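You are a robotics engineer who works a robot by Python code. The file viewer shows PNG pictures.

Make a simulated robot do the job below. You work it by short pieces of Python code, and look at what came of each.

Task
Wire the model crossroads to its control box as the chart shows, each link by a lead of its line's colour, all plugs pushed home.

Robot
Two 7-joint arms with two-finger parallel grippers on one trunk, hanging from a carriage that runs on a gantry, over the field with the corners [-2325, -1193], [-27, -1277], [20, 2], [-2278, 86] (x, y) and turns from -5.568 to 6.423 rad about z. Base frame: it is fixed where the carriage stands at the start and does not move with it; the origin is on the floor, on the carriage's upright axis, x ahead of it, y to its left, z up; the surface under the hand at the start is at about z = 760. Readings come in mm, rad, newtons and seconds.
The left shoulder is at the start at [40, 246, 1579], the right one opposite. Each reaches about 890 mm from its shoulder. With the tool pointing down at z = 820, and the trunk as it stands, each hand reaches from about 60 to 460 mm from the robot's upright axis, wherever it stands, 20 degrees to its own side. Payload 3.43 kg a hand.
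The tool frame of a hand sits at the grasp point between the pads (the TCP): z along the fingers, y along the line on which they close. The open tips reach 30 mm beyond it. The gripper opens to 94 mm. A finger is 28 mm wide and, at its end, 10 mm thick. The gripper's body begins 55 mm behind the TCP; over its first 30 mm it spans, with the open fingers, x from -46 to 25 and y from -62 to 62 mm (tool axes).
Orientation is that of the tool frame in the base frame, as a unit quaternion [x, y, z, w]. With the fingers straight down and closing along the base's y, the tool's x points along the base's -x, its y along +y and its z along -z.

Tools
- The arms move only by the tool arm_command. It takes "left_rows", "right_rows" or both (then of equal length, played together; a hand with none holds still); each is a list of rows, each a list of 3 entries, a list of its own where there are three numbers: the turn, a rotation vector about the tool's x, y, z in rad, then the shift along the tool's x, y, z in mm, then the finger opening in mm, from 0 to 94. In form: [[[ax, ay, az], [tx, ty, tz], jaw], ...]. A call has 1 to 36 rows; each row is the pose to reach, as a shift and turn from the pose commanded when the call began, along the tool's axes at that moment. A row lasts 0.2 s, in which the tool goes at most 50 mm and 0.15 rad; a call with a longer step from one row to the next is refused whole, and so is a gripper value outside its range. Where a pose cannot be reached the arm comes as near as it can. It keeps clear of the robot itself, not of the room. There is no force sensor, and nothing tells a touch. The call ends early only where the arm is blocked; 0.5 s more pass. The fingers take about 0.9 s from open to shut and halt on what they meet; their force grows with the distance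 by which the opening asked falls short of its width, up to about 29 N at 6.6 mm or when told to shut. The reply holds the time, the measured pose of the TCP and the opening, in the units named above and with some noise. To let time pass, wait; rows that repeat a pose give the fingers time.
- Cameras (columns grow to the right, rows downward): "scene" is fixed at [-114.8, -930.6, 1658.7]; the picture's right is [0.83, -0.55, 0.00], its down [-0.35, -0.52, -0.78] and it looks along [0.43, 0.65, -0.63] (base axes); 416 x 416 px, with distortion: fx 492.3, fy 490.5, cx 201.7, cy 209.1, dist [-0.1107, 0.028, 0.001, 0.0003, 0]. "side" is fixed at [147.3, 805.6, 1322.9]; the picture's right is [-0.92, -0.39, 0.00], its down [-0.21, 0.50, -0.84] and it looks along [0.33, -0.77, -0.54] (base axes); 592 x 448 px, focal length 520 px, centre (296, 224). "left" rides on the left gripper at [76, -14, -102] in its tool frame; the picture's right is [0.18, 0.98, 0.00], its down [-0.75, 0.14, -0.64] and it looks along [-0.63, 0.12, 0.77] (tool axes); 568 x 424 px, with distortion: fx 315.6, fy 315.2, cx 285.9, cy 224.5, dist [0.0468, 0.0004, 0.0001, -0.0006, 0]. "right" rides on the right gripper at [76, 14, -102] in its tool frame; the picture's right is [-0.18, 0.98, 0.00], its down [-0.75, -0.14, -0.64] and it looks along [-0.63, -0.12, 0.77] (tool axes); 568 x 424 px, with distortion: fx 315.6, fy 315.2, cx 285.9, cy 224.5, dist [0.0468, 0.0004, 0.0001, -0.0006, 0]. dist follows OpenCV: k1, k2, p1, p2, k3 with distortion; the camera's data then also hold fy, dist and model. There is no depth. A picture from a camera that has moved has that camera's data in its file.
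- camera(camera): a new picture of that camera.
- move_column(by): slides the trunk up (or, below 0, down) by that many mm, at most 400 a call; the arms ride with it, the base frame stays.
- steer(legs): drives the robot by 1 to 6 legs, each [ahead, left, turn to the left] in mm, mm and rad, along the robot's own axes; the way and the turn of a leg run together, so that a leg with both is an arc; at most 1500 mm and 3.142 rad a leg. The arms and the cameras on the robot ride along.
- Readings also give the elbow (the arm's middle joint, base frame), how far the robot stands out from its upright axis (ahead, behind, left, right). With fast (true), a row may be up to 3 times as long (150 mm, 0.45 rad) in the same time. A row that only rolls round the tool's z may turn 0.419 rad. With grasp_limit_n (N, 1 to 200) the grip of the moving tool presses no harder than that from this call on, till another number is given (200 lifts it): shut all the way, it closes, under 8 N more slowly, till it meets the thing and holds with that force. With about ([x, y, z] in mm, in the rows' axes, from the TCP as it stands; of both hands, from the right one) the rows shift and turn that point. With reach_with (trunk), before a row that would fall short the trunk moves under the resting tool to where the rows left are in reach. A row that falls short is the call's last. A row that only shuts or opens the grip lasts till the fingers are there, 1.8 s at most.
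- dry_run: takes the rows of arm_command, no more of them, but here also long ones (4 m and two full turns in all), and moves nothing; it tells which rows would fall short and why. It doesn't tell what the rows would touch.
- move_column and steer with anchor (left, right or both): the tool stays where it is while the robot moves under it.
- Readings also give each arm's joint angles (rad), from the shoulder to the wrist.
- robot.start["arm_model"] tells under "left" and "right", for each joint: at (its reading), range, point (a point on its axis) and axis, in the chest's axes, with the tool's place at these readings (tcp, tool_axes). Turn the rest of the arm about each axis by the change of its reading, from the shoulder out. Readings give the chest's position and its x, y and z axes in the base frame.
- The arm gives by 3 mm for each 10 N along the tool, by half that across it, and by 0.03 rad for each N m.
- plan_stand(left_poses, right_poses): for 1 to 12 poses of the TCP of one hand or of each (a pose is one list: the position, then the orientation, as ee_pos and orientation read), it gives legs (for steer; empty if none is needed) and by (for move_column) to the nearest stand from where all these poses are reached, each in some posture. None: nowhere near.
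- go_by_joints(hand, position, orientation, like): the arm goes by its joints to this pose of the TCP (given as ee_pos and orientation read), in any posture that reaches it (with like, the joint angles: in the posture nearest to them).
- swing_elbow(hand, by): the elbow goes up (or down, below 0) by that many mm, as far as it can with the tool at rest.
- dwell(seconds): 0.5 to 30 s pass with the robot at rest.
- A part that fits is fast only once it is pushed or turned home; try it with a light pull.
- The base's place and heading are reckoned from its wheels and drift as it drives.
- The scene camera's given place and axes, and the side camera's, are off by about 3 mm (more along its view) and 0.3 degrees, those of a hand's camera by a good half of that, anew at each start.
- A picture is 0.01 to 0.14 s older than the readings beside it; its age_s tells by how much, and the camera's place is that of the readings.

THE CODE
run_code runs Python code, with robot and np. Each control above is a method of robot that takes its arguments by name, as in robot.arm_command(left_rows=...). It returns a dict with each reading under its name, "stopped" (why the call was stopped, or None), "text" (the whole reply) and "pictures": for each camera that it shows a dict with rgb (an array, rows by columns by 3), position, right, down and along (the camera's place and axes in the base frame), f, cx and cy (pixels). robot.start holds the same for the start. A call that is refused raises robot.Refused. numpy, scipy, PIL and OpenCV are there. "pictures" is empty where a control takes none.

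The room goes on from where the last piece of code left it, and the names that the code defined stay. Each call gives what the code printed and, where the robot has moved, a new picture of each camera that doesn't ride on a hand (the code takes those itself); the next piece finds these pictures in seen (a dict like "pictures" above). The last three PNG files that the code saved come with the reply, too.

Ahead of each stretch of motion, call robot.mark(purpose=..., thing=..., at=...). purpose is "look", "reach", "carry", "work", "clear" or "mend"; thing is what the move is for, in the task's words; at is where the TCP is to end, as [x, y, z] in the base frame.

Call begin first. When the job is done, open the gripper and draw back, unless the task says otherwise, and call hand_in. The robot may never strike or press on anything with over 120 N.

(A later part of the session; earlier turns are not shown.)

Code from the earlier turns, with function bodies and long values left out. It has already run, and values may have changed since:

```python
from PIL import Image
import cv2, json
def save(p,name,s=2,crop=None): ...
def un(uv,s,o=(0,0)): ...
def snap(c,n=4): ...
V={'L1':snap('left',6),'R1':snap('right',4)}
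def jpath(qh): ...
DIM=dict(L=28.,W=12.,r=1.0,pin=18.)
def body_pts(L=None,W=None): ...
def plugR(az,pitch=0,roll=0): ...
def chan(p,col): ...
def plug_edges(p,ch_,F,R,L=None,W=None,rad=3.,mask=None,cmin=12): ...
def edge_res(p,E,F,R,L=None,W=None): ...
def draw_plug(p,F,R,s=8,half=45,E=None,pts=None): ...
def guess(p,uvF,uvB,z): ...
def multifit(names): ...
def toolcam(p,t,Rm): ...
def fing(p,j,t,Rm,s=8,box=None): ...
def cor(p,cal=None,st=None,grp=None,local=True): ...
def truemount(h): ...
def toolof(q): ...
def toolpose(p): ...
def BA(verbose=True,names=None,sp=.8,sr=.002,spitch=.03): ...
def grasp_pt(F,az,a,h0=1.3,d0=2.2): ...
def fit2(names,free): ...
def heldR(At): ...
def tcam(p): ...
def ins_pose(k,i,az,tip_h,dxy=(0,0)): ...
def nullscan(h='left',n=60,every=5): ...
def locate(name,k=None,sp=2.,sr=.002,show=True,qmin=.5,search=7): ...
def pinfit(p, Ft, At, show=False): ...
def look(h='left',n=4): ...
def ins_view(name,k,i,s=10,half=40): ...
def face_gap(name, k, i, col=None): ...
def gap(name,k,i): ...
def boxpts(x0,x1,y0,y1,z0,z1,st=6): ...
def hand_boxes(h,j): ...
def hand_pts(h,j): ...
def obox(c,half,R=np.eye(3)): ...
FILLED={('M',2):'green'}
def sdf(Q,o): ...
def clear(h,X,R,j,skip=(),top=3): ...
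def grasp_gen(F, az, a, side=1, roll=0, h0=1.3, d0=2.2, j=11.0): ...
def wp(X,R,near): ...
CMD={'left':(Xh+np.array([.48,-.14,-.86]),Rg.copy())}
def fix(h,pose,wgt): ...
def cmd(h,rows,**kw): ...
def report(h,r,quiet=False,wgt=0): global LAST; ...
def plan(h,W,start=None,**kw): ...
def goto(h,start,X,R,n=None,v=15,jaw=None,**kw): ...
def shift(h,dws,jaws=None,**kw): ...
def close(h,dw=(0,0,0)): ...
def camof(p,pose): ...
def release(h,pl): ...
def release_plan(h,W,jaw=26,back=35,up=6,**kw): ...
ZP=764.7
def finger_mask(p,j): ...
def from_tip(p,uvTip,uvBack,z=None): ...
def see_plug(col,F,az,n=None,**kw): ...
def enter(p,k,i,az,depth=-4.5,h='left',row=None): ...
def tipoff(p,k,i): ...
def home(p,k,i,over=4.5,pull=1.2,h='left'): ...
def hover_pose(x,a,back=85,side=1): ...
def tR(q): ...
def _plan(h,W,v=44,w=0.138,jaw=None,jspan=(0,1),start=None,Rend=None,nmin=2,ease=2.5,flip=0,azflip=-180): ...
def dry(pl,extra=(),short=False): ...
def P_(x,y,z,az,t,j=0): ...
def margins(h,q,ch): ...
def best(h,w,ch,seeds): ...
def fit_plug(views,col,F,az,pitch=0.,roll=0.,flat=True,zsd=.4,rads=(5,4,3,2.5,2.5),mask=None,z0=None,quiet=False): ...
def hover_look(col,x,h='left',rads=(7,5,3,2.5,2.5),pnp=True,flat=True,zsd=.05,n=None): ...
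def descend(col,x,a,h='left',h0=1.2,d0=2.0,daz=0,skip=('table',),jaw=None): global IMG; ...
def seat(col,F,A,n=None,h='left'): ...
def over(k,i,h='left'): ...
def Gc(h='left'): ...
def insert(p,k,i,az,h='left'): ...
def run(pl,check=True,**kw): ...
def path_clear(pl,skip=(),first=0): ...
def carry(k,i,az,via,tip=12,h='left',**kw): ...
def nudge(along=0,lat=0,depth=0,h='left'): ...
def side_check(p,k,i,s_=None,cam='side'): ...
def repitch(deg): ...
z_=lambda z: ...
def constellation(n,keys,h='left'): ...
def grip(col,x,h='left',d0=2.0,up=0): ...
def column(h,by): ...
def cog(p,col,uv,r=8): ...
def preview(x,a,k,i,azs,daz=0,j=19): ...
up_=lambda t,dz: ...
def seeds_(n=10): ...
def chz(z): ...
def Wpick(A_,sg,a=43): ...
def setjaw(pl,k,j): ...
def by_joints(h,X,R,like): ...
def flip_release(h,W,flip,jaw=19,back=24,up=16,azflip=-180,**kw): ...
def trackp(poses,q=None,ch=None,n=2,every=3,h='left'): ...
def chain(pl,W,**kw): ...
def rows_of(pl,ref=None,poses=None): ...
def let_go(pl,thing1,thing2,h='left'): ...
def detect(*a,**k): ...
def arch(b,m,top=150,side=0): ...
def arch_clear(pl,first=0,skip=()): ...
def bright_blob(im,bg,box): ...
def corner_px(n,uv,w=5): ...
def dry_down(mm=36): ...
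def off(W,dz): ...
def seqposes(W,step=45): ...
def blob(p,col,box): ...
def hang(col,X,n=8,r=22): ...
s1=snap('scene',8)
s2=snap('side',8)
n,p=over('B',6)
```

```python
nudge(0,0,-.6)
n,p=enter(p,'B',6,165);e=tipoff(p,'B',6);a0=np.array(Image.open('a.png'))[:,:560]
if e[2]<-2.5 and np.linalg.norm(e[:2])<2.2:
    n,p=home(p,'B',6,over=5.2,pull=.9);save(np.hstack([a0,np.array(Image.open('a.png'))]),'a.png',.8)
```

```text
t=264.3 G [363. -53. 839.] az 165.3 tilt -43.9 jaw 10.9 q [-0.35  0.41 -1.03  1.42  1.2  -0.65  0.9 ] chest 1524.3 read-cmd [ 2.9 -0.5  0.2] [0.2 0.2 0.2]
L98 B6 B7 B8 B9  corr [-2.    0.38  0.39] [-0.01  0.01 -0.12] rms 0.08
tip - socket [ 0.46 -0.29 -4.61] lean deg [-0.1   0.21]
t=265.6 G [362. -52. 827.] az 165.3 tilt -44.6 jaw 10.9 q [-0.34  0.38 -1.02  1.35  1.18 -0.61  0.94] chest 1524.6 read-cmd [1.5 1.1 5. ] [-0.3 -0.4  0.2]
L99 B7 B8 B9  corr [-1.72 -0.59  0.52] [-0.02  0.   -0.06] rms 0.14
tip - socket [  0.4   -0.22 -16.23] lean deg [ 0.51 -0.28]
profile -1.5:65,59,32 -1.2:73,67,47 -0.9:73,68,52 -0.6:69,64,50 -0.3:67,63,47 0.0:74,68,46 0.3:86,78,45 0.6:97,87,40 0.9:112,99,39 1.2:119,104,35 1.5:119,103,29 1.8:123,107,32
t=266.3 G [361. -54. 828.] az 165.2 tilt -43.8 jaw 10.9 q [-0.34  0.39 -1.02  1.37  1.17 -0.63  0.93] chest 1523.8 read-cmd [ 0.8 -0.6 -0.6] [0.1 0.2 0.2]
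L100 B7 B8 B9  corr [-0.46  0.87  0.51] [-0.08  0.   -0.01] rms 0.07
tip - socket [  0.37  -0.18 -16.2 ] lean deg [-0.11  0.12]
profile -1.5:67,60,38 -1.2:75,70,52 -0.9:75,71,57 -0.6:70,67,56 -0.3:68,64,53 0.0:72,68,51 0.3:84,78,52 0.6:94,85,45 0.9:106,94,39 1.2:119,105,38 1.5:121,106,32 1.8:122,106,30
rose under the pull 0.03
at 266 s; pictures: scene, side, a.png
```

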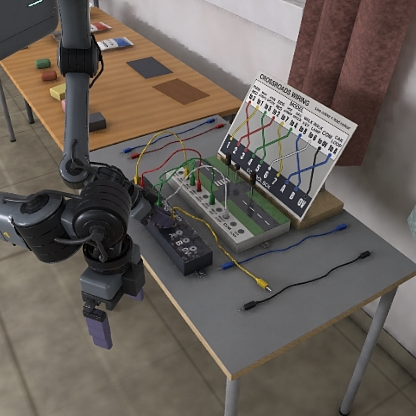

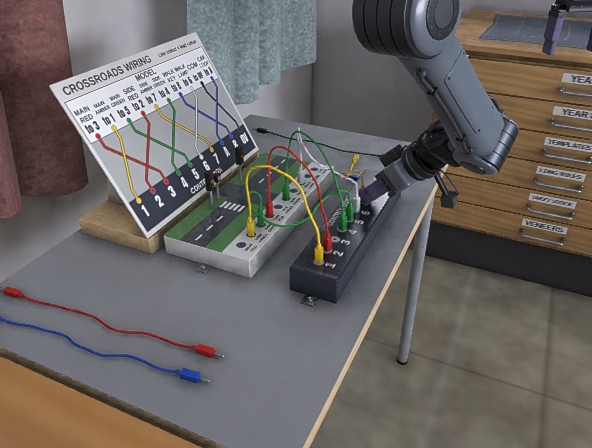

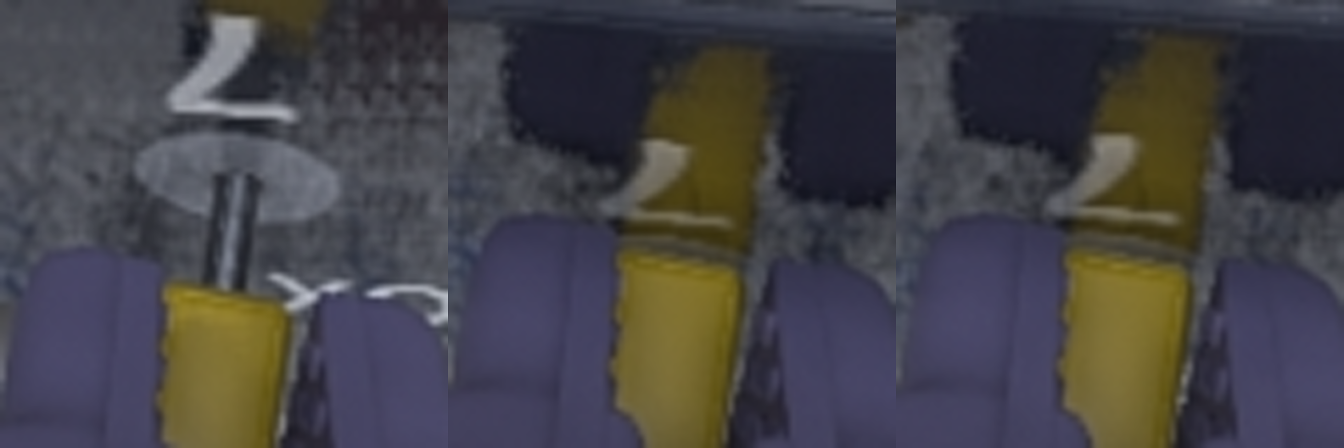

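```python
e1=tipoff(p,'B',6)
r=shift('left',[(0,0,1.1),(0,0,1.1)])
n=look();p=locate(n,k='B');b=ins_view(n,'B',6,s=7);gap(n,'B',6);print('rose %.2f'%(tipoff(p,'B',6)[2]-e1[2]));save(b,'a.png',1)
```

```text
t=266.8 G [362. -52. 827.] az 165.3 tilt -43.4 jaw 10.9 q [-0.34  0.39 -1.01  1.38  1.17 -0.64  0.93] chest 1524.1 read-cmd [ 1.7  0.7 -1.8] [0.4 0.6 0.2]
L101 B7 B8 B9  corr [-1.49 -0.47  1.08] [-0.08  0.01 -0.03] rms 0.11
tip - socket [ -0.01   0.04 -15.94] lean deg [-0.5   0.36]
profile -1.5:68,62,43 -1.2:74,69,55 -0.9:71,67,57 -0.6:66,63,56 -0.3:63,60,53 0.0:64,61,50 0.3:74,69,51 0.6:88,81,51 0.9:99,89,43 1.2:111,99,40 1.5:120,106,36 1.8:120,105,30
rose 0.26
at 267 s; pictures: scene, side, a.png
```

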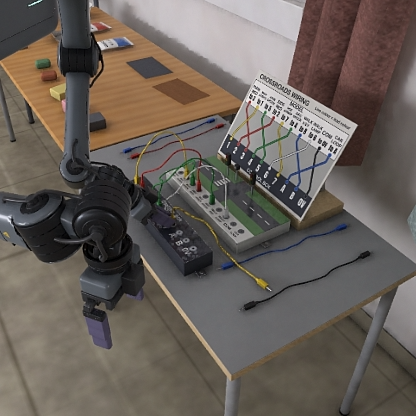

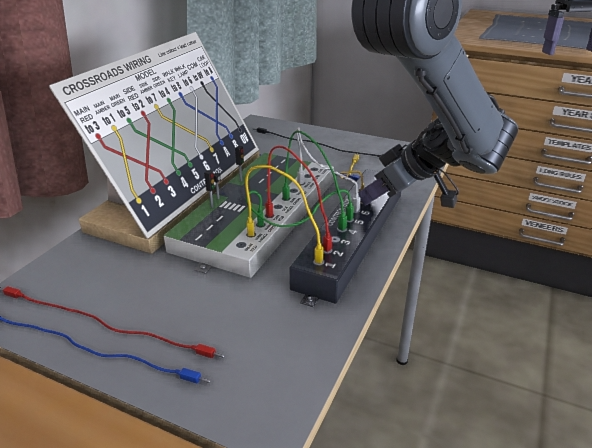

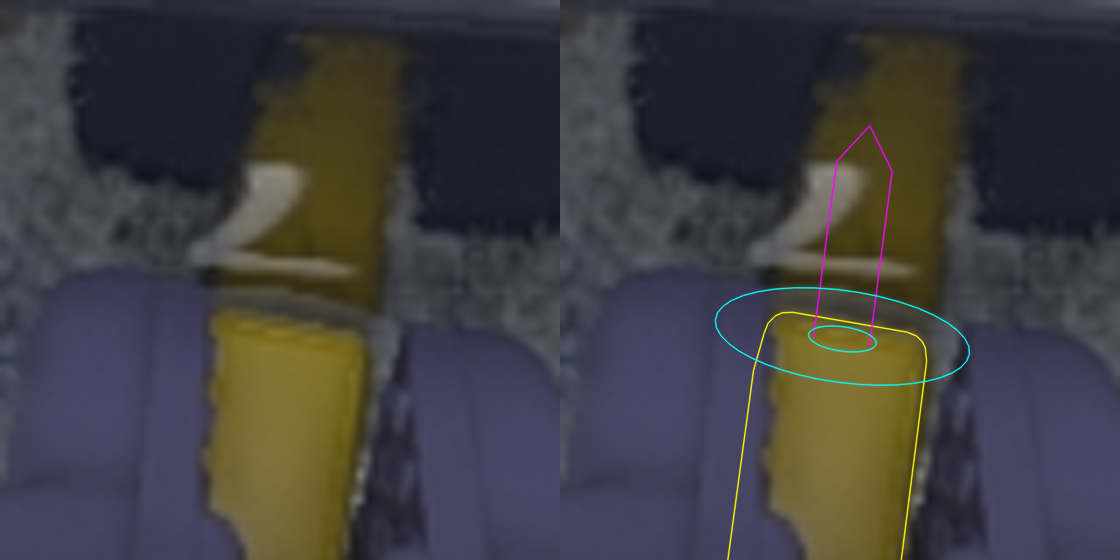

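```python
robot.mark(purpose='work',thing='yellow plug into control box socket 7',at=[float(a) for a in CMD['left'][0]-[0,0,2]])
r=shift('left',[(0,0,-2.5),(0,0,-5.5),(0,0,-6.5),(0,0,-6.5),(0,0,-4),(0,0,-2.6)])
n=look();p=locate(n,k='B');b=ins_view(n,'B',6,s=7);gap(n,'B',6);save(b,'a.png',1);FILLED['B',6]='yellow'
s1=snap('scene',8);s2=snap('side',8);c1,c2=cor(s1),cor(s2)
save(s1['rgb'],'b.png',10,(225,255,285,305))
```

```text
t=268.2 G [362. -53. 829.] az 165.4 tilt -44.2 jaw 10.9 q [-0.33  0.39 -1.04  1.36  1.19 -0.64  0.94] chest 1523.8 read-cmd [ 1.1 -0.1  1.7] [-0.  -0.1  0.3]
L102 B7 B8 B9  corr [-1.26  0.51 -0.43] [-0.03  0.   -0.04] rms 0.07
tip - socket [  0.19  -0.11 -16.16] lean deg [0.16 0.02]
profile -1.5:66,60,37 -1.2:75,70,52 -0.9:75,71,58 -0.6:71,68,56 -0.3:70,66,53 0.0:77,72,53 0.3:88,81,51 0.6:96,86,42 0.9:109,97,39 1.2:119,105,36 1.5:120,105,30 1.8:123,107,31
at 268 s; pictures: scene, side, a.png, b.png
```

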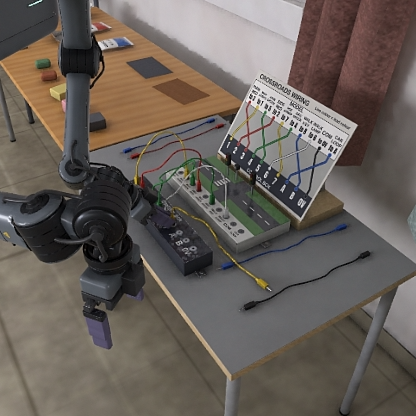

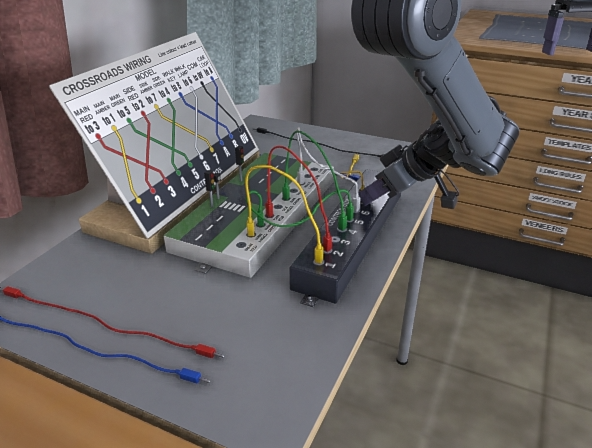

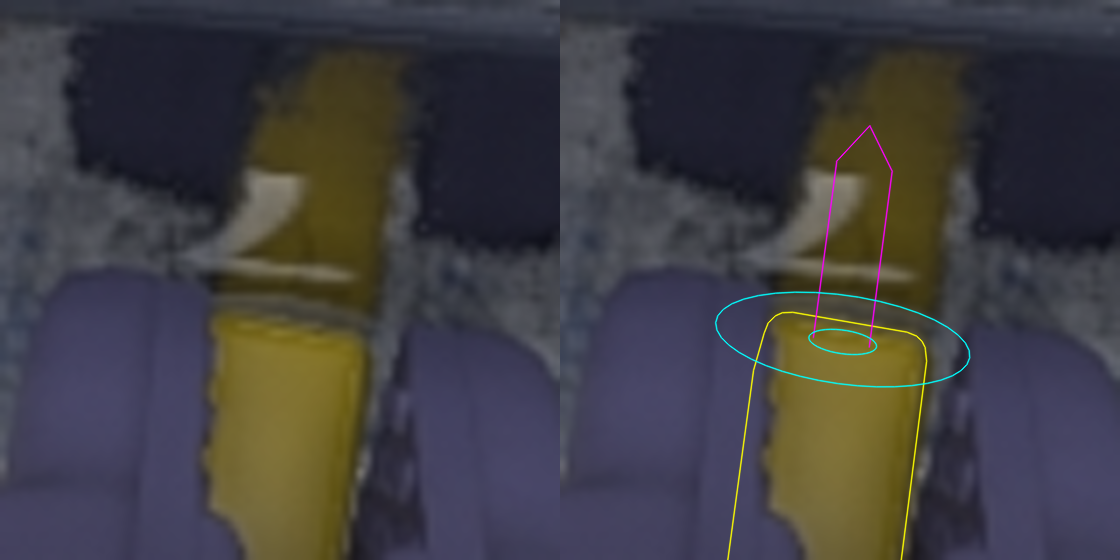

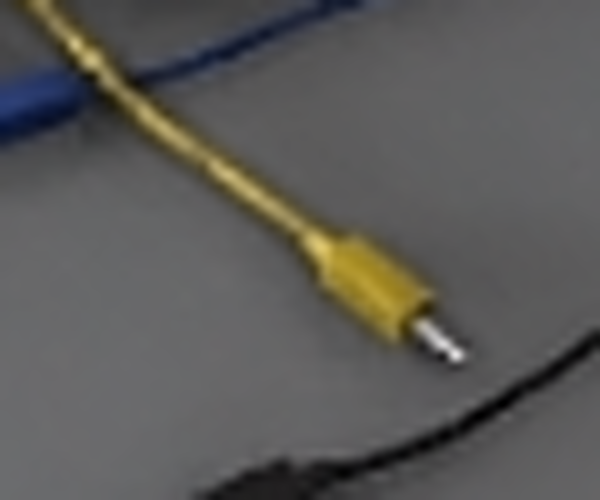

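```python
FILLED.pop(('B',6))
robot.mark(purpose='mend',thing='yellow plug in control box socket 7',at=[float(a) for a in CMD['left'][0]])
X,R=CMD['left'];print(dry(dict(h='left',start=(X,R),poses=[(X-[0,0,d],R,0) for d in (3,6,9,12)])))
r=shift('left',[(0,0,2),(0,0,5),(0,0,12),(0,0,19),(0,0,21.5)])
n,p=over('B',6)
n,p=enter(p,'B',6,165);e=tipoff(p,'B',6)
if e[2]<-2.5 and np.linalg.norm(e[:2])<2.2:
    lat=np.clip(e[:2],-2,2);dz=-(DIM['pin']+10)+4.5
    shift('left',[(*(lat*.9),-2.5),(*lat,dz*.4),(*lat,dz*.65),(*lat,dz*.85),(*lat,dz*.96),(*lat,dz)])
    n=look();p=locate(n,k='B');b=ins_view(n,'B',6,s=7);gap(n,'B',6);save(b,'a.png',1)
```

```text
4 rows: every row is in reach
True
t=269.5 G [362. -53. 849.] az 165.2 tilt -43.8 jaw 10.9 q [-0.36  0.43 -1.03  1.46  1.23 -0.66  0.87] chest 1524.0 read-cmd [1.4 0.2 0.9] [0.1 0.3 0.1]
L103 B6 B7 B8 B9  corr [-0.76  0.18 -0.5 ] [-0.01  0.   -0.04] rms 0.04
pnp-cmd [0.6  0.39 0.39]
tip - socket [ 0.62 -0.05  4.28] lean deg [-0.15  0.16]
t=270.6 G [361. -54. 839.] az 165.3 tilt -44.5 jaw 10.9 q [-0.35  0.41 -1.03  1.41  1.22 -0.64  0.9 ] chest 1524.0 read-cmd [ 0.9 -1.3 -0.6] [-0.1 -0.4  0.3]
L104 B6 B7 B8 B9  corr [-0.18  1.04  0.55] [-0.1   0.   -0.11] rms 0.11
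tip - socket [ 0.9  -0.48 -4.52] lean deg [ 0.49 -0.21]
t=272.1 G [361. -54. 827.] az 165.4 tilt -45.8 jaw 10.9 q [-0.34  0.37 -1.03  1.33  1.2  -0.59  0.94] chest 1524.3 read-cmd [-0.3 -0.4  8.7] [-0.6 -1.6  0.4]
L105 B7 B8 B9  corr [-0.63  0.92  0.31] [-0.01  0.   -0.05] rms 0.11
tip - socket [  1.21  -0.57 -16.41] lean deg [ 1.7  -0.69]
profile -1.5:68,60,32 -1.2:75,68,45 -0.9:78,73,54 -0.6:75,71,55 -0.3:74,70,53 0.0:81,75,52 0.3:90,82,48 0.6:99,88,40 0.9:112,99,38 1.2:119,105,34 1.5:121,106,31 1.8:126,111,35
at 272 s; pictures: scene, side, a.png
```

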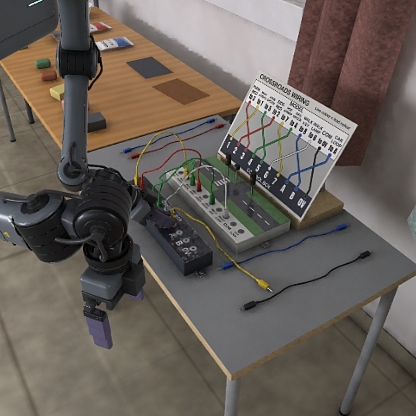

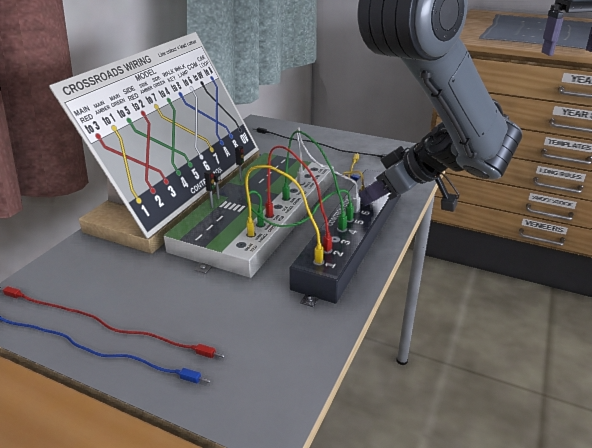

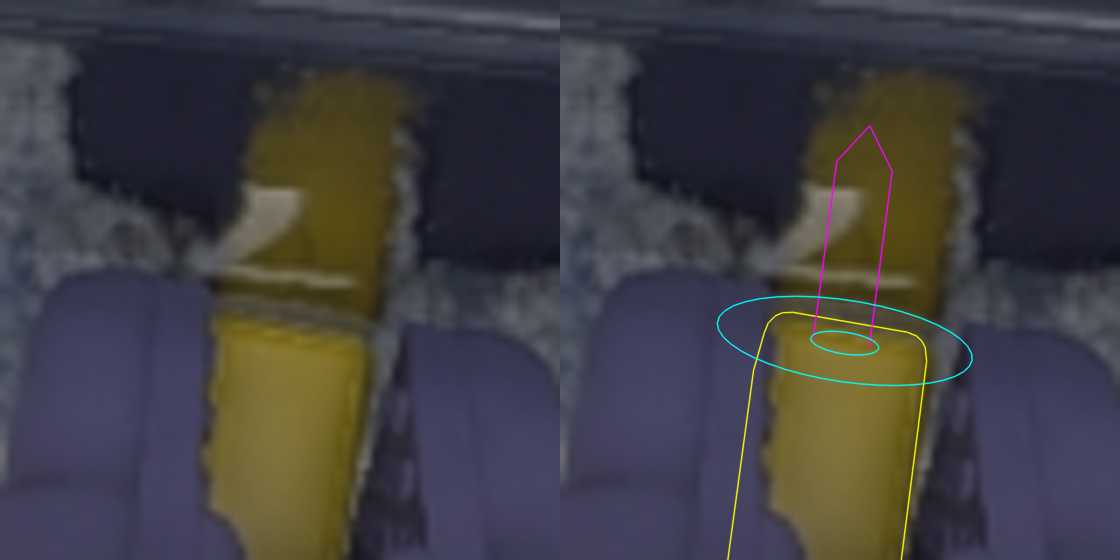

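```python
e1=tipoff(p,'B',6);up=e1[2]+DIM['pin']+10+2.1
r=shift('left',[(0,0,up*.4),(0,0,up*.75),(0,0,up*.93),(0,0,up)])
n=look();p=locate(n,k='B');b=ins_view(n,'B',6,s=7);gap(n,'B',6);print('rose %.2f'%(tipoff(p,'B',6)[2]-e1[2]));save(b,'a.png',1)
```

```text
t=273.1 G [362. -54. 828.] az 165.0 tilt -43.7 jaw 10.9 q [-0.33  0.41 -1.04  1.37  1.18 -0.64  0.94] chest 1524.2 read-cmd [ 0.8 -0.6 -2. ] [0.1 0.4 0.1]
L106 B7 B8 B9  corr [-0.25  0.7   0.35] [-0.02  0.   -0.03] rms 0.08
tip - socket [  1.01  -0.49 -16.19] lean deg [-0.25  0.07]
profile -1.5:66,60,40 -1.2:71,67,52 -0.9:68,65,55 -0.6:64,62,55 -0.3:61,59,53 0.0:59,57,50 0.3:62,59,48 0.6:75,69,49 0.9:88,80,47 1.2:98,87,39 1.5:111,98,37 1.8:118,104,34
rose 0.22
at 273 s; pictures: scene, side, a.png
```

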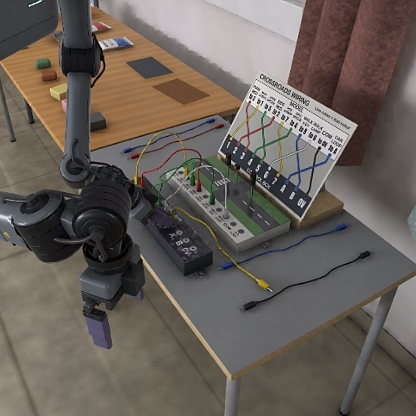

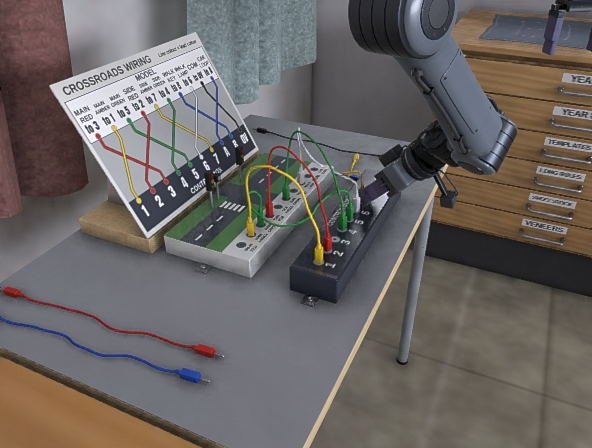

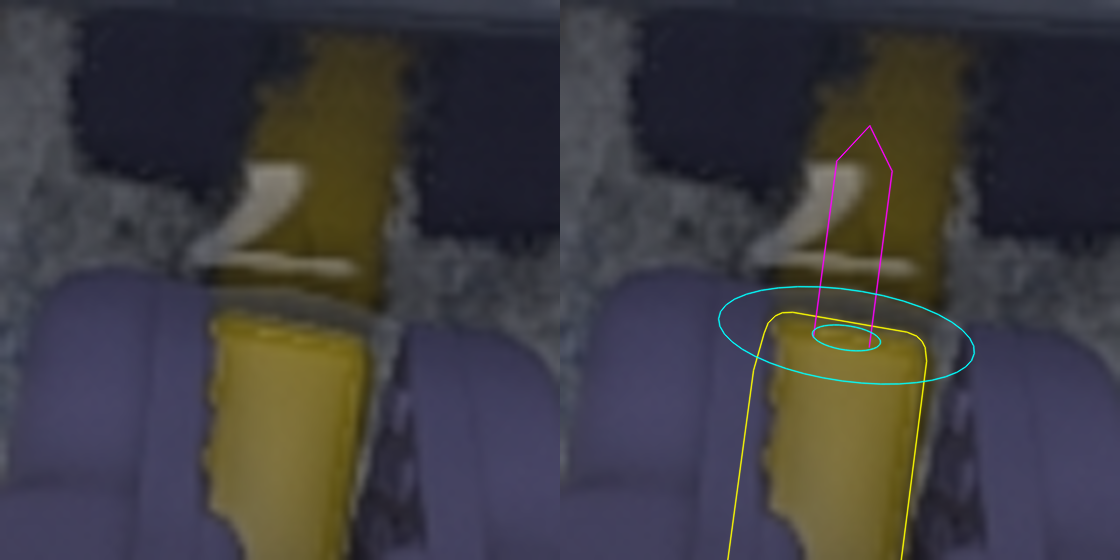

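```python
r=shift('left',[(0,0,-1.7),(0,0,-1.7)])
n=look();p=locate(n,k='B');b=ins_view(n,'B',6,s=7);gap(n,'B',6);save(b,'a.png',1)
```

```text
t=273.5 G [364. -53. 828.] az 165.1 tilt -44.0 jaw 10.9 q [-0.33  0.4  -1.04  1.37  1.18 -0.64  0.95] chest 1524.6 read-cmd [ 2.5 -0.2 -0.6] [-0.   0.1  0.2]
L107 B7 B8 B9  corr [-2.31  0.52  0.76] [-0.03  0.01 -0.05] rms 0.07
tip - socket [  0.86  -0.41 -16.02] lean deg [-0.03 -0.12]
profile -1.5:65,59,38 -1.2:72,67,52 -0.9:70,67,56 -0.6:66,63,56 -0.3:62,60,55 0.0:60,58,53 0.3:62,60,50 0.6:73,69,51 0.9:87,80,50 1.2:97,87,41 1.5:110,98,38 1.8:119,105,36
at 274 s; pictures: scene, side, a.png
```

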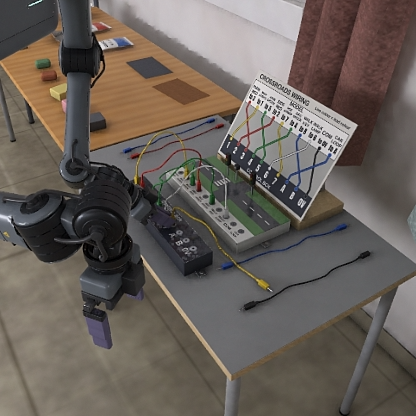

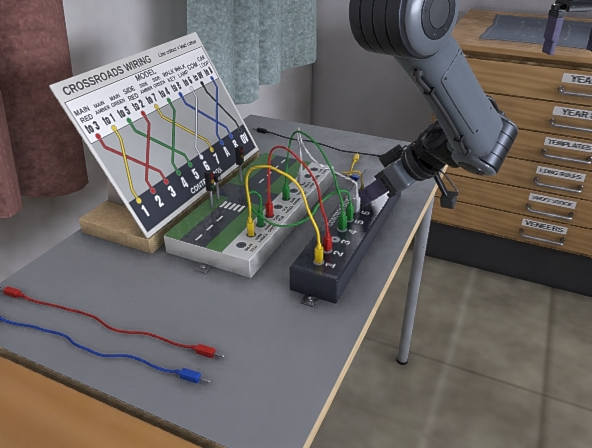

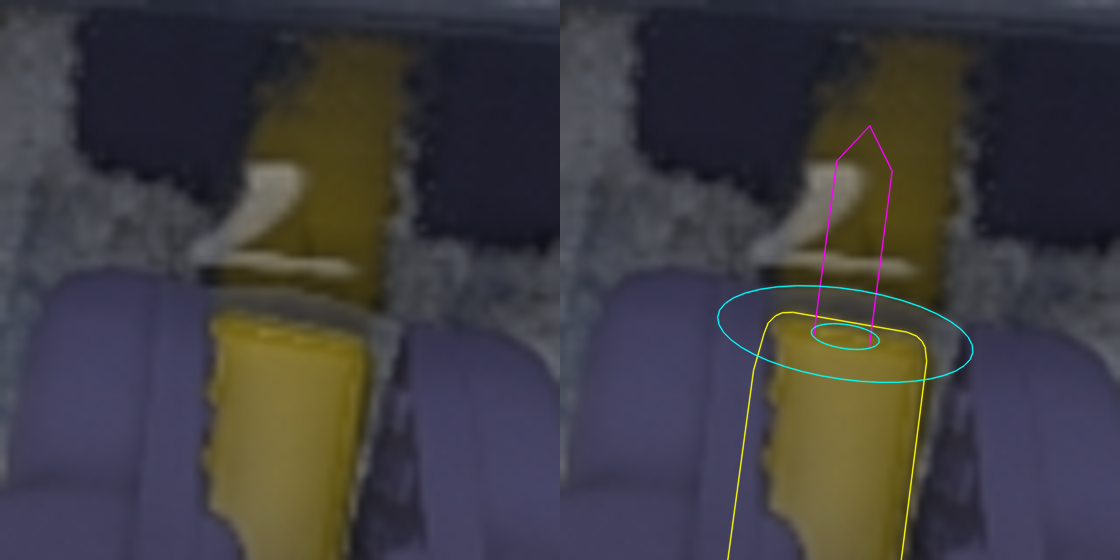

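```python
r=shift('left',[(0,0,2),(0,0,6),(0,0,13),(0,0,19),(0,0,21)])
n,p=over('B',6)
n,p=enter(p,'B',6,165);e=tipoff(p,'B',6);a0=np.array(Image.open('a.png'))[:,:560]
if e[2]<-2.5 and np.linalg.norm(e[:2])<2.2:
    n,p=home(p,'B',6,over=5.2,pull=.5);save(np.hstack([a0,np.array(Image.open('a.png'))]),'a.png',.8)
s1=snap('scene',8);s2=snap('side',8);c1,c2=cor(s1),cor(s2)
save(s1['rgb'],'b.png',10,(225,255,285,305))
```

```text
t=274.8 G [362. -54. 847.] az 164.9 tilt -44.0 jaw 10.9 q [-0.35  0.43 -1.04  1.46  1.23 -0.66  0.87] chest 1524.6 read-cmd [ 1.  -0.9 -1.7] [ 0.   0.1 -0. ]
L108 B6 B7 B8 B9  corr [-0.95  1.08  1.1 ] [-0.08  0.01 -0.05] rms 0.06
pnp-cmd [ 0.02  0.19 -0.6 ]
tip - socket [ 0.71 -0.61  4.26] lean deg [ 0.03 -0.11]
t=276.1 G [362. -52. 840.] az 165.1 tilt -44.5 jaw 10.9 q [-0.35  0.41 -1.04  1.42  1.21 -0.64  0.9 ] chest 1524.5 read-cmd [1.2 0.8 0.1] [-0.2 -0.4  0. ]
L109 B6 B7 B8 B9  corr [-0.55 -1.    0.75] [-0.    0.   -0.09] rms 0.08
tip - socket [ 1.09 -0.4  -3.17] lean deg [ 0.47 -0.2 ]
t=277.1 G [361. -53. 827.] az 165.1 tilt -44.7 jaw 10.9 q [-0.34  0.39 -1.03  1.35  1.19 -0.62  0.94] chest 1524.7 read-cmd [-0.1 -0.3  4.1] [-0.3 -0.7  0.1]
L110 B7 B8 B9  corr [-0.4   0.5   0.36] [-0.01  0.   -0.04] rms 0.10
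tip - socket [  1.15  -0.43 -16.34] lean deg [ 0.69 -0.25]
profile -1.5:63,56,31 -1.2:71,65,46 -0.9:72,67,53 -0.6:67,63,52 -0.3:63,60,50 0.0:64,60,47 0.3:75,69,48 0.6:87,79,46 0.9:96,86,39 1.2:109,96,36 1.5:115,101,33 1.8:116,101,29
t=277.8 G [361. -53. 828.] az 165.1 tilt -43.9 jaw 10.9 q [-0.34  0.39 -1.02  1.37  1.18 -0.63  0.94] chest 1524.3 read-cmd [ 0.1 -0.4 -1.1] [0.1 0.1 0.1]
L111 B7 B8 B9  corr [-0.39  0.5   0.52] [-0.07  0.   -0.  ] rms 0.05
tip - socket [  0.77  -0.32 -16.16] lean deg [-0.04  0.06]
profile -1.5:66,60,36 -1.2:74,69,51 -0.9:74,69,56 -0.6:69,66,55 -0.3:64,61,53 0.0:62,59,50 0.3:68,64,48 0.6:82,76,50 0.9:94,85,45 1.2:104,93,39 1.5:117,103,37 1.8:121,105,32
rose under the pull 0.18
at 278 s; pictures: scene, side, a.png, b.png
```

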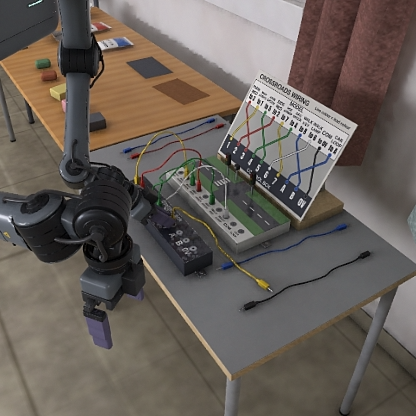

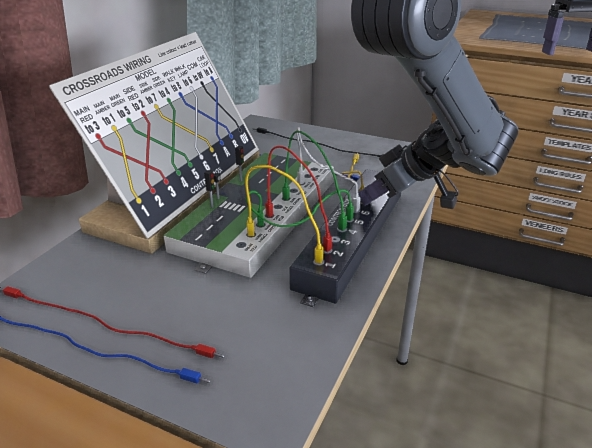

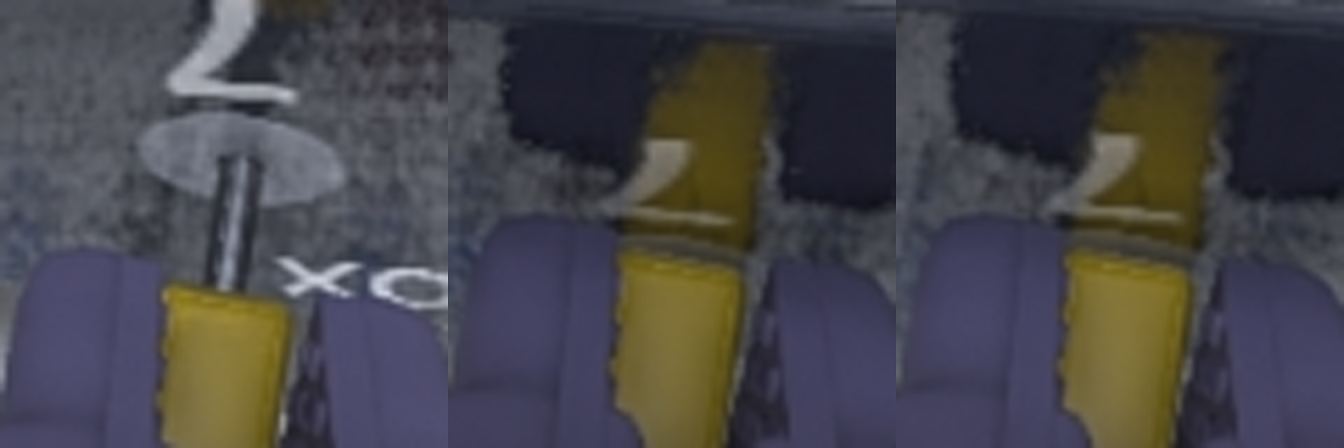

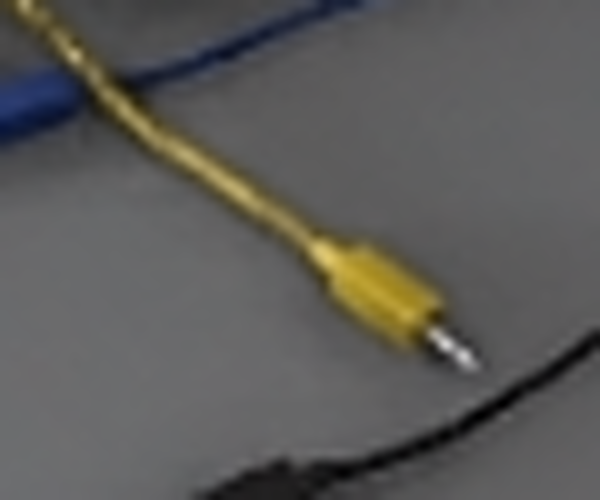

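```python
F,az=guess(c1,un((428,330),10,(225,255)),un((340,265),10,(225,255)),ZP);print(F,az)
x2,E=fit_plug([c1,c2],'yellow',F,az,zsd=1.5,flat=False,rads=(2.5,2,1.5,1.5))
save(np.hstack([draw_plug(c,x2[:3],plugR(*x2[3:]),s=14,half=18,E=e) for c,e in zip((c1,c2),E)]),'a.png',1)
x2=np.r_[x2[:2],ZP,x2[3],0,0]
for a in (48,50,52):
    print(a, clear('left',*grasp_gen(x2[:3],x2[3],a),24,skip=('table',)));out=preview(x2,a,'M',4,(-6,-2,3))
```

```text
[ 467.94 -341.9   764.7 ] -81.43295018784963
yellow F [ 467.77 -340.59  765.21] az/pitch/roll [-79.58   3.34   0.84] bias 0.22 rms 0.17 [16, 7]
48 [(15.5, 'model'), (20.4, 'box'), (56.6, 'M7c')]
 insert az -6 [(4.1, 'post1'), (8.9, 'post3'), (10.7, 'M5')]
 insert az -2 [(4.5, 'post1'), (7.7, 'post3'), (11.3, 'M3')]
 insert az 3 [(6.7, 'post1'), (10.9, 'M3c'), (11.0, 'M3')]
50 [(12.2, 'model'), (16.7, 'box'), (51.7, 'M7c')]
 insert az -6 [(6.1, 'post1'), (10.7, 'M5'), (11.0, 'M5c')]
 insert az -2 [(8.1, 'post1'), (10.8, 'post3'), (11.3, 'M3')]
 insert az 3 [(10.4, 'M3c'), (10.4, 'post1'), (11.0, 'M3')]
52 [(9.2, 'model'), (13.4, 'box'), (47.3, 'M7c')]
 insert az -6 [(8.6, 'post1'), (10.5, 'M5c'), (10.7, 'M5')]
 insert az -2 [(11.3, 'M3'), (11.3, 'M5'), (11.6, 'post1')]
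 insert az 3 [(9.9, 'M3c'), (11.0, 'M3'), (11.2, 'M5')]
at 278 s; pictures: a.png
```

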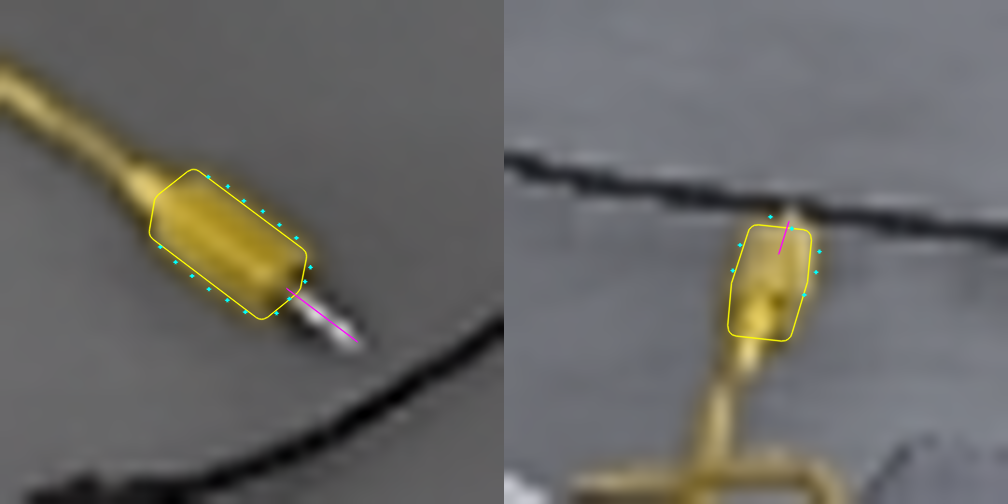

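```python
x2=np.r_[468,-341.3,ZP,-81,0,0];D=80
Xh,Rh=hover_pose(x2,43.5,back=65);wh=wp(Xh,Rh,-81);Xg,Rg=grasp_gen(x2[:3],x2[3],51.5);print(np.round(wh))
out=preview(x2,51.5,'M',4,(-1,))
W=[(325,-55,900,-17,43,175),(365,-130,960,-38,40,125),(425,-215,955,-62,42,55),(wh[0],wh[1],wh[2]+D,*wh[3:])]
pl=flip_release('left',W,-1,Rend=Rh);setjaw(pl,10,24);path_clear(pl,skip=('B6','box'));arch_clear(pl)
W2=[wp(Xg,Rg,-81),(468,-310,830,-79,44),(490,-245,925,-62,25),(525,-135,1035,-35,5),(548,-25,1062,-8,-12),(558,9,975,-1,-28),(548,10,890,-1,-37),wp(*out[-1][:2],-1)]
dry(pl);p2=chain(pl,off(W2,D));dry(p2);trackp(p2['poses'],n=1,every=7)
```

```text
[ 458. -278.  836.  -81.   44.]
 insert az -1 [(11.3, 'post1'), (11.4, 'M3'), (11.4, 'M5')]
clearance [(8.6, 'B5', 0), (12.2, 'B5c', 0), (39.7, 'B4', 0), (69.7, 'B4c', 2)]
arches {'y': (160, 0), 'r': (123, 0), 'g': (65, 0), 'w': (15, 0)}
34 rows: every row is in reach
58 rows: every row is in reach
0 0.29/4 e0 [-0.38  0.39 -0.98  1.41  1.17 -0.6   0.88] cam 1.24 [ 265.  209. 1217.]
7 0.35/4 e0 [-0.59  0.43 -0.78  1.94  1.12 -0.61 -0.21] cam 1.07 [ 248.  263. 1248.]
14 0.53/3 e0 [-0.39  0.68 -0.87  1.98  0.85 -0.76 -0.76] cam 1.02 [ 350.  246. 1259.]
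21 0.60/3 e0 [-0.01  0.92 -1.14  1.91  0.51 -0.74 -1.13] cam 1.14 [ 452.  200. 1297.]
28 0.77/3 e0 [ 0.25  0.95 -1.28  1.74  0.22 -0.51 -1.73] cam 1.40 [ 487.  158. 1312.]
35 0.92/6 e0 [ 0.45  0.8  -1.51  1.41  0.27 -0.25 -2.08] cam 1.48 [ 485.   97. 1293.]
42 0.50/4 e0 [ 0.7   1.1  -1.23  1.97 -0.97 -0.7  -0.99] cam 1.12 [ 546.  127. 1395.]
49 0.13/4 e0 [ 1.16  1.55 -1.49  2.02 -1.33  0.03 -0.31] cam 1.47 [ 537.  226. 1511.]
56 0.57/2 e0 [ 0.88  0.94 -2.    0.93 -0.89  0.76 -0.61] cam 1.62 [ 542.   76. 1373.]
57 0.57/2 e0 [ 0.86  0.92 -2.    0.89 -0.88  0.78 -0.61] cam 1.62 [ 539.   72. 1366.]
at 278 s; pictures: scene, side
```

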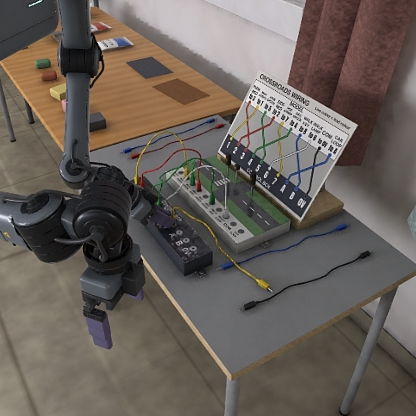

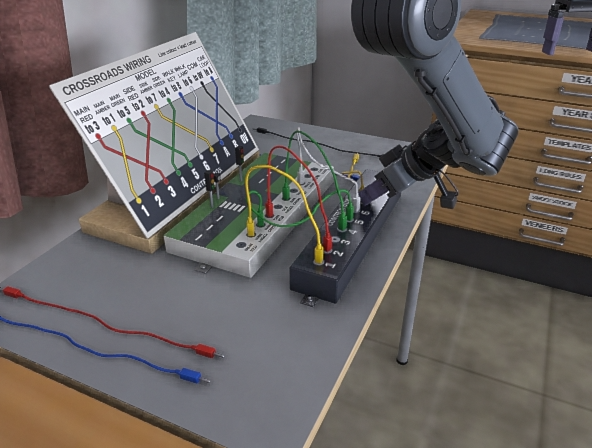

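```python
r=let_go(pl,'yellow plug in socket 7','yellow lead, second plug')
n0=look();p=locate(n0,qmin=.7);print('pnp-cmd',toolof(p)[0]-CMD['left'][0])
column('left',-D);n,x2=hover_look('yellow',x2);constellation(n,['Rblackn'])
```

```text
34 rows: every row is in reach
t=285.7 G [ 458. -279.  917.] az -80.8 tilt 43.7 jaw 23.7 q [ 0.33  0.9  -1.29  1.6   0.12 -0.36 -2.15] chest 1524.4 read-cmd [-0.2 -0.6  0.2] [-0.1 -0.3  0.2]
no sockets
pnp-cmd [-0.17 -0.54  0.15]
chest moved -79.9
t=287.2 G [ 460. -279.  837.] az -80.8 tilt 43.6 jaw 23.7 q [ 0.34  0.9  -1.31  1.59  0.12 -0.36 -2.15] chest 1444.5 read-cmd [ 1.6 -0.5  0.2] [-0.  -0.3  0.2]
yellow F [ 467.12 -341.49  764.7 ] az/pitch/roll [-81.73   0.     0.  ] bias 0.40 rms 0.23 [55]
Rblackn [ 383.09 -359.5   764.7   174.53] [-0.27  0.8 ] 57
code80:7: RuntimeWarning: invalid value encountered in scalar divide
  A=np.array(A);B=np.array(B);a=A-A.mean(0);b=B-B.mean(0);s=np.sqrt((b*b).sum()/(a*a).sum());H=p['position'][2]-ZP
scale nan  camera height should change by nan
at 287 s; pictures: scene, side, a.png
```

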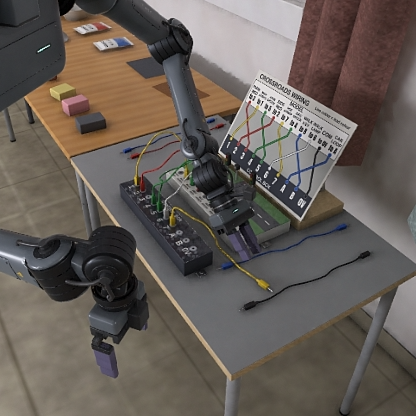

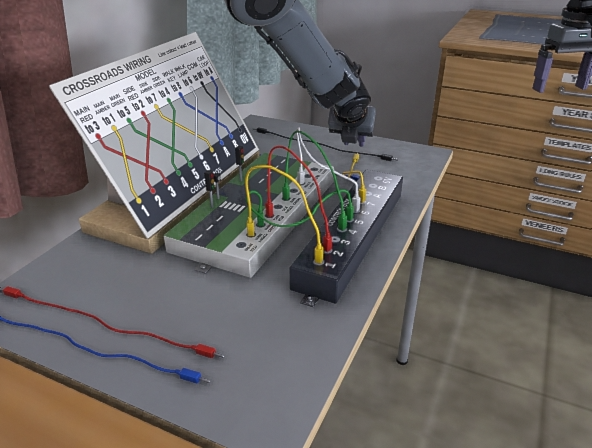

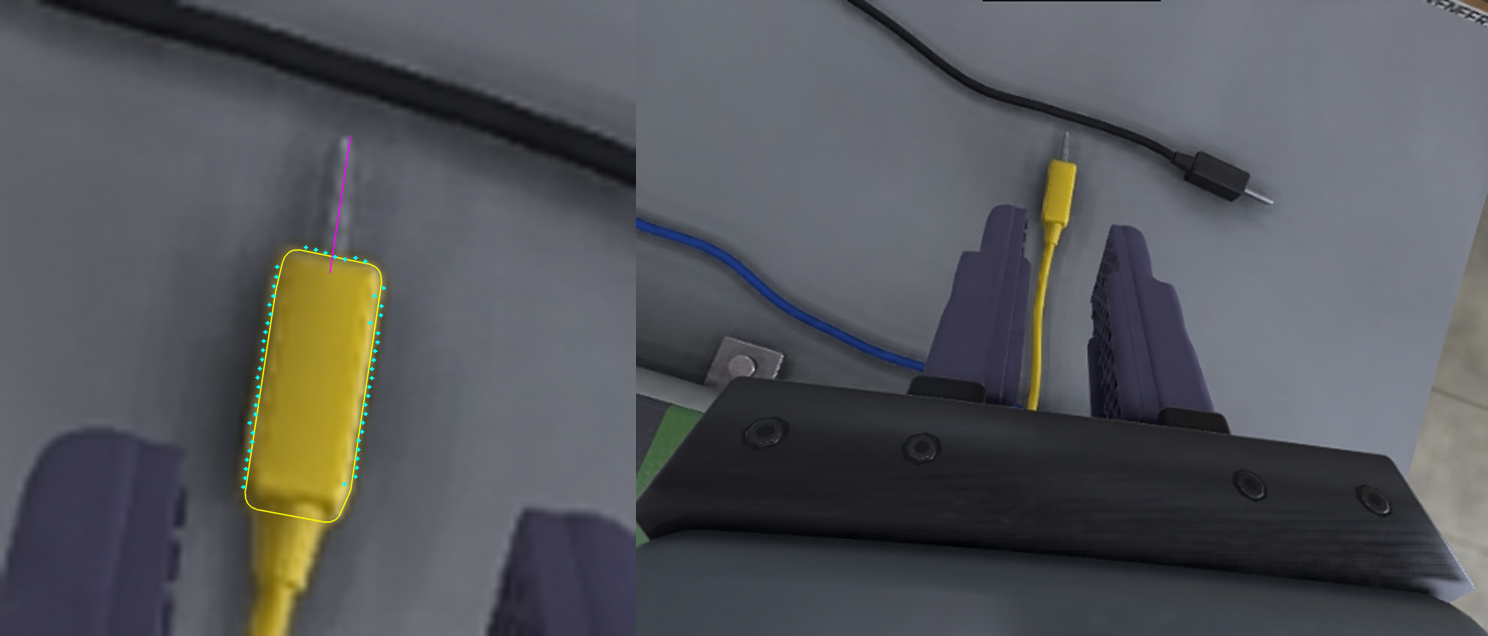

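```python
x2=descend('yellow',x2,51.5)
```

```text
clearance [(10.5, 'model', 5), (17.0, 'box', 5), (44.4, 'M7c', 5)]
6 rows: every row is in reach
t=288.8 G [ 466. -326.  777.] az -81.5 tilt 51.0 jaw 23.7 q [ 0.35  0.65 -1.33  1.18  0.25 -0.09 -2.2 ] chest 1444.4 read-cmd [ 1.2 -2.6 -0.2] [ 0.5 -0.1  0.3]
yellow F [ 467.39 -341.83  764.7 ] az/pitch/roll [-82.07  -0.    -0.  ] bias -0.29 rms 0.23 [75]
in tool F [ 1.75 -0.15 42.58] A [0.62 0.01 0.78]
at 289 s; pictures: scene, side, a.png
```

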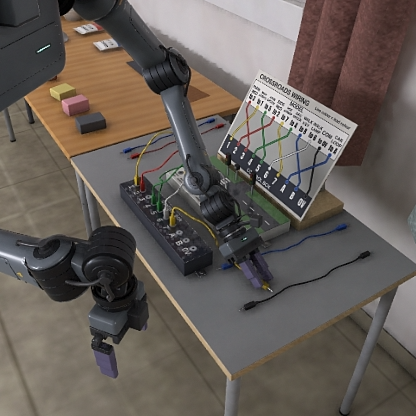

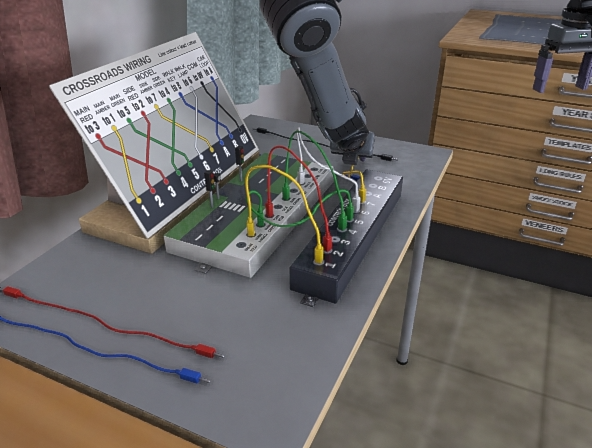

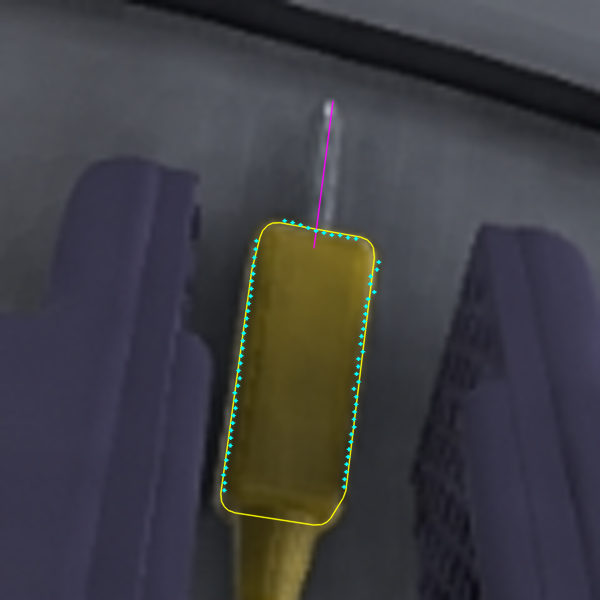

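```python
n=grip('yellow',x2,up=0);save(np.array(Image.open('a.png')),'b.png',.7)
Xi,Ri,wi=ins_pose('M',4,-1,12)
W=[(467,-312,828,-80,44),(490,-248,925,-62,25),(525,-138,1035,-35,5),(548,-28,1062,-8,-12),(556,8,985,-1,-28),(552,10,915,-1,-36)]
pl=plan('left',W,v=40);path_clear(pl,first=1);arch_clear(pl)
robot.mark(purpose='carry',thing='yellow lead to SIDE AMBER',at=[float(a) for a in Xi])
if dry(pl,[(Xi,Ri,0),(Xi-[0,0,34],Ri,0)]):run(pl,check=False)
n=look();save(V[n]['rgb'],'c.png',2)
def both(a=(220,90),b=(130,120),w=170):
    s1=snap('scene',4);s2=snap('side',4);return np.hstack([cv2.resize(s['rgb'][o[1]:o[1]+w,o[0]:o[0]+w],None,fx=4.6,fy=4.6,interpolation=cv2.INTER_CUBIC) for s,o in((s2,a),(s1,b))])
save(both(),'a.png',1)
```

```text
t=289.7 G [ 466. -326.  777.] az -81.5 tilt 51.1 jaw 10.9 q [ 0.35  0.65 -1.33  1.18  0.25 -0.09 -2.2 ] chest 1444.4 read-cmd [ 0.7 -2.3 -0.1] [ 0.4 -0.1  0.2]
seat [ 0.09 -0.07  0.  ] {'F': array([ 1.68, -0.07, 42.48]), 'A': array([0.62, 0.  , 0.78]), 'col': 'yellow'} tip corner behind face 2.1
clearance [(32.2, 'table', 1), (37.2, 'model', 1), (42.0, 'box', 1), (59.9, 'chart', 19)]
arches {'y': (102, 19), 'r': (42, 19), 'g': (34, 19), 'w': (12, 0)}
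20 rows: every row is in reach
t=294.2 G [552.  10. 915.] az -1.0 tilt -35.5 jaw 10.9 q [ 0.67  1.21 -1.29  1.23 -1.33  0.4  -0.74] chest 1441.7 read-cmd [-0.5 -0.4  0.1] [ 0.1 -0.5 -0. ]
at 294 s; pictures: scene, side, b.png, c.png, a.png
```

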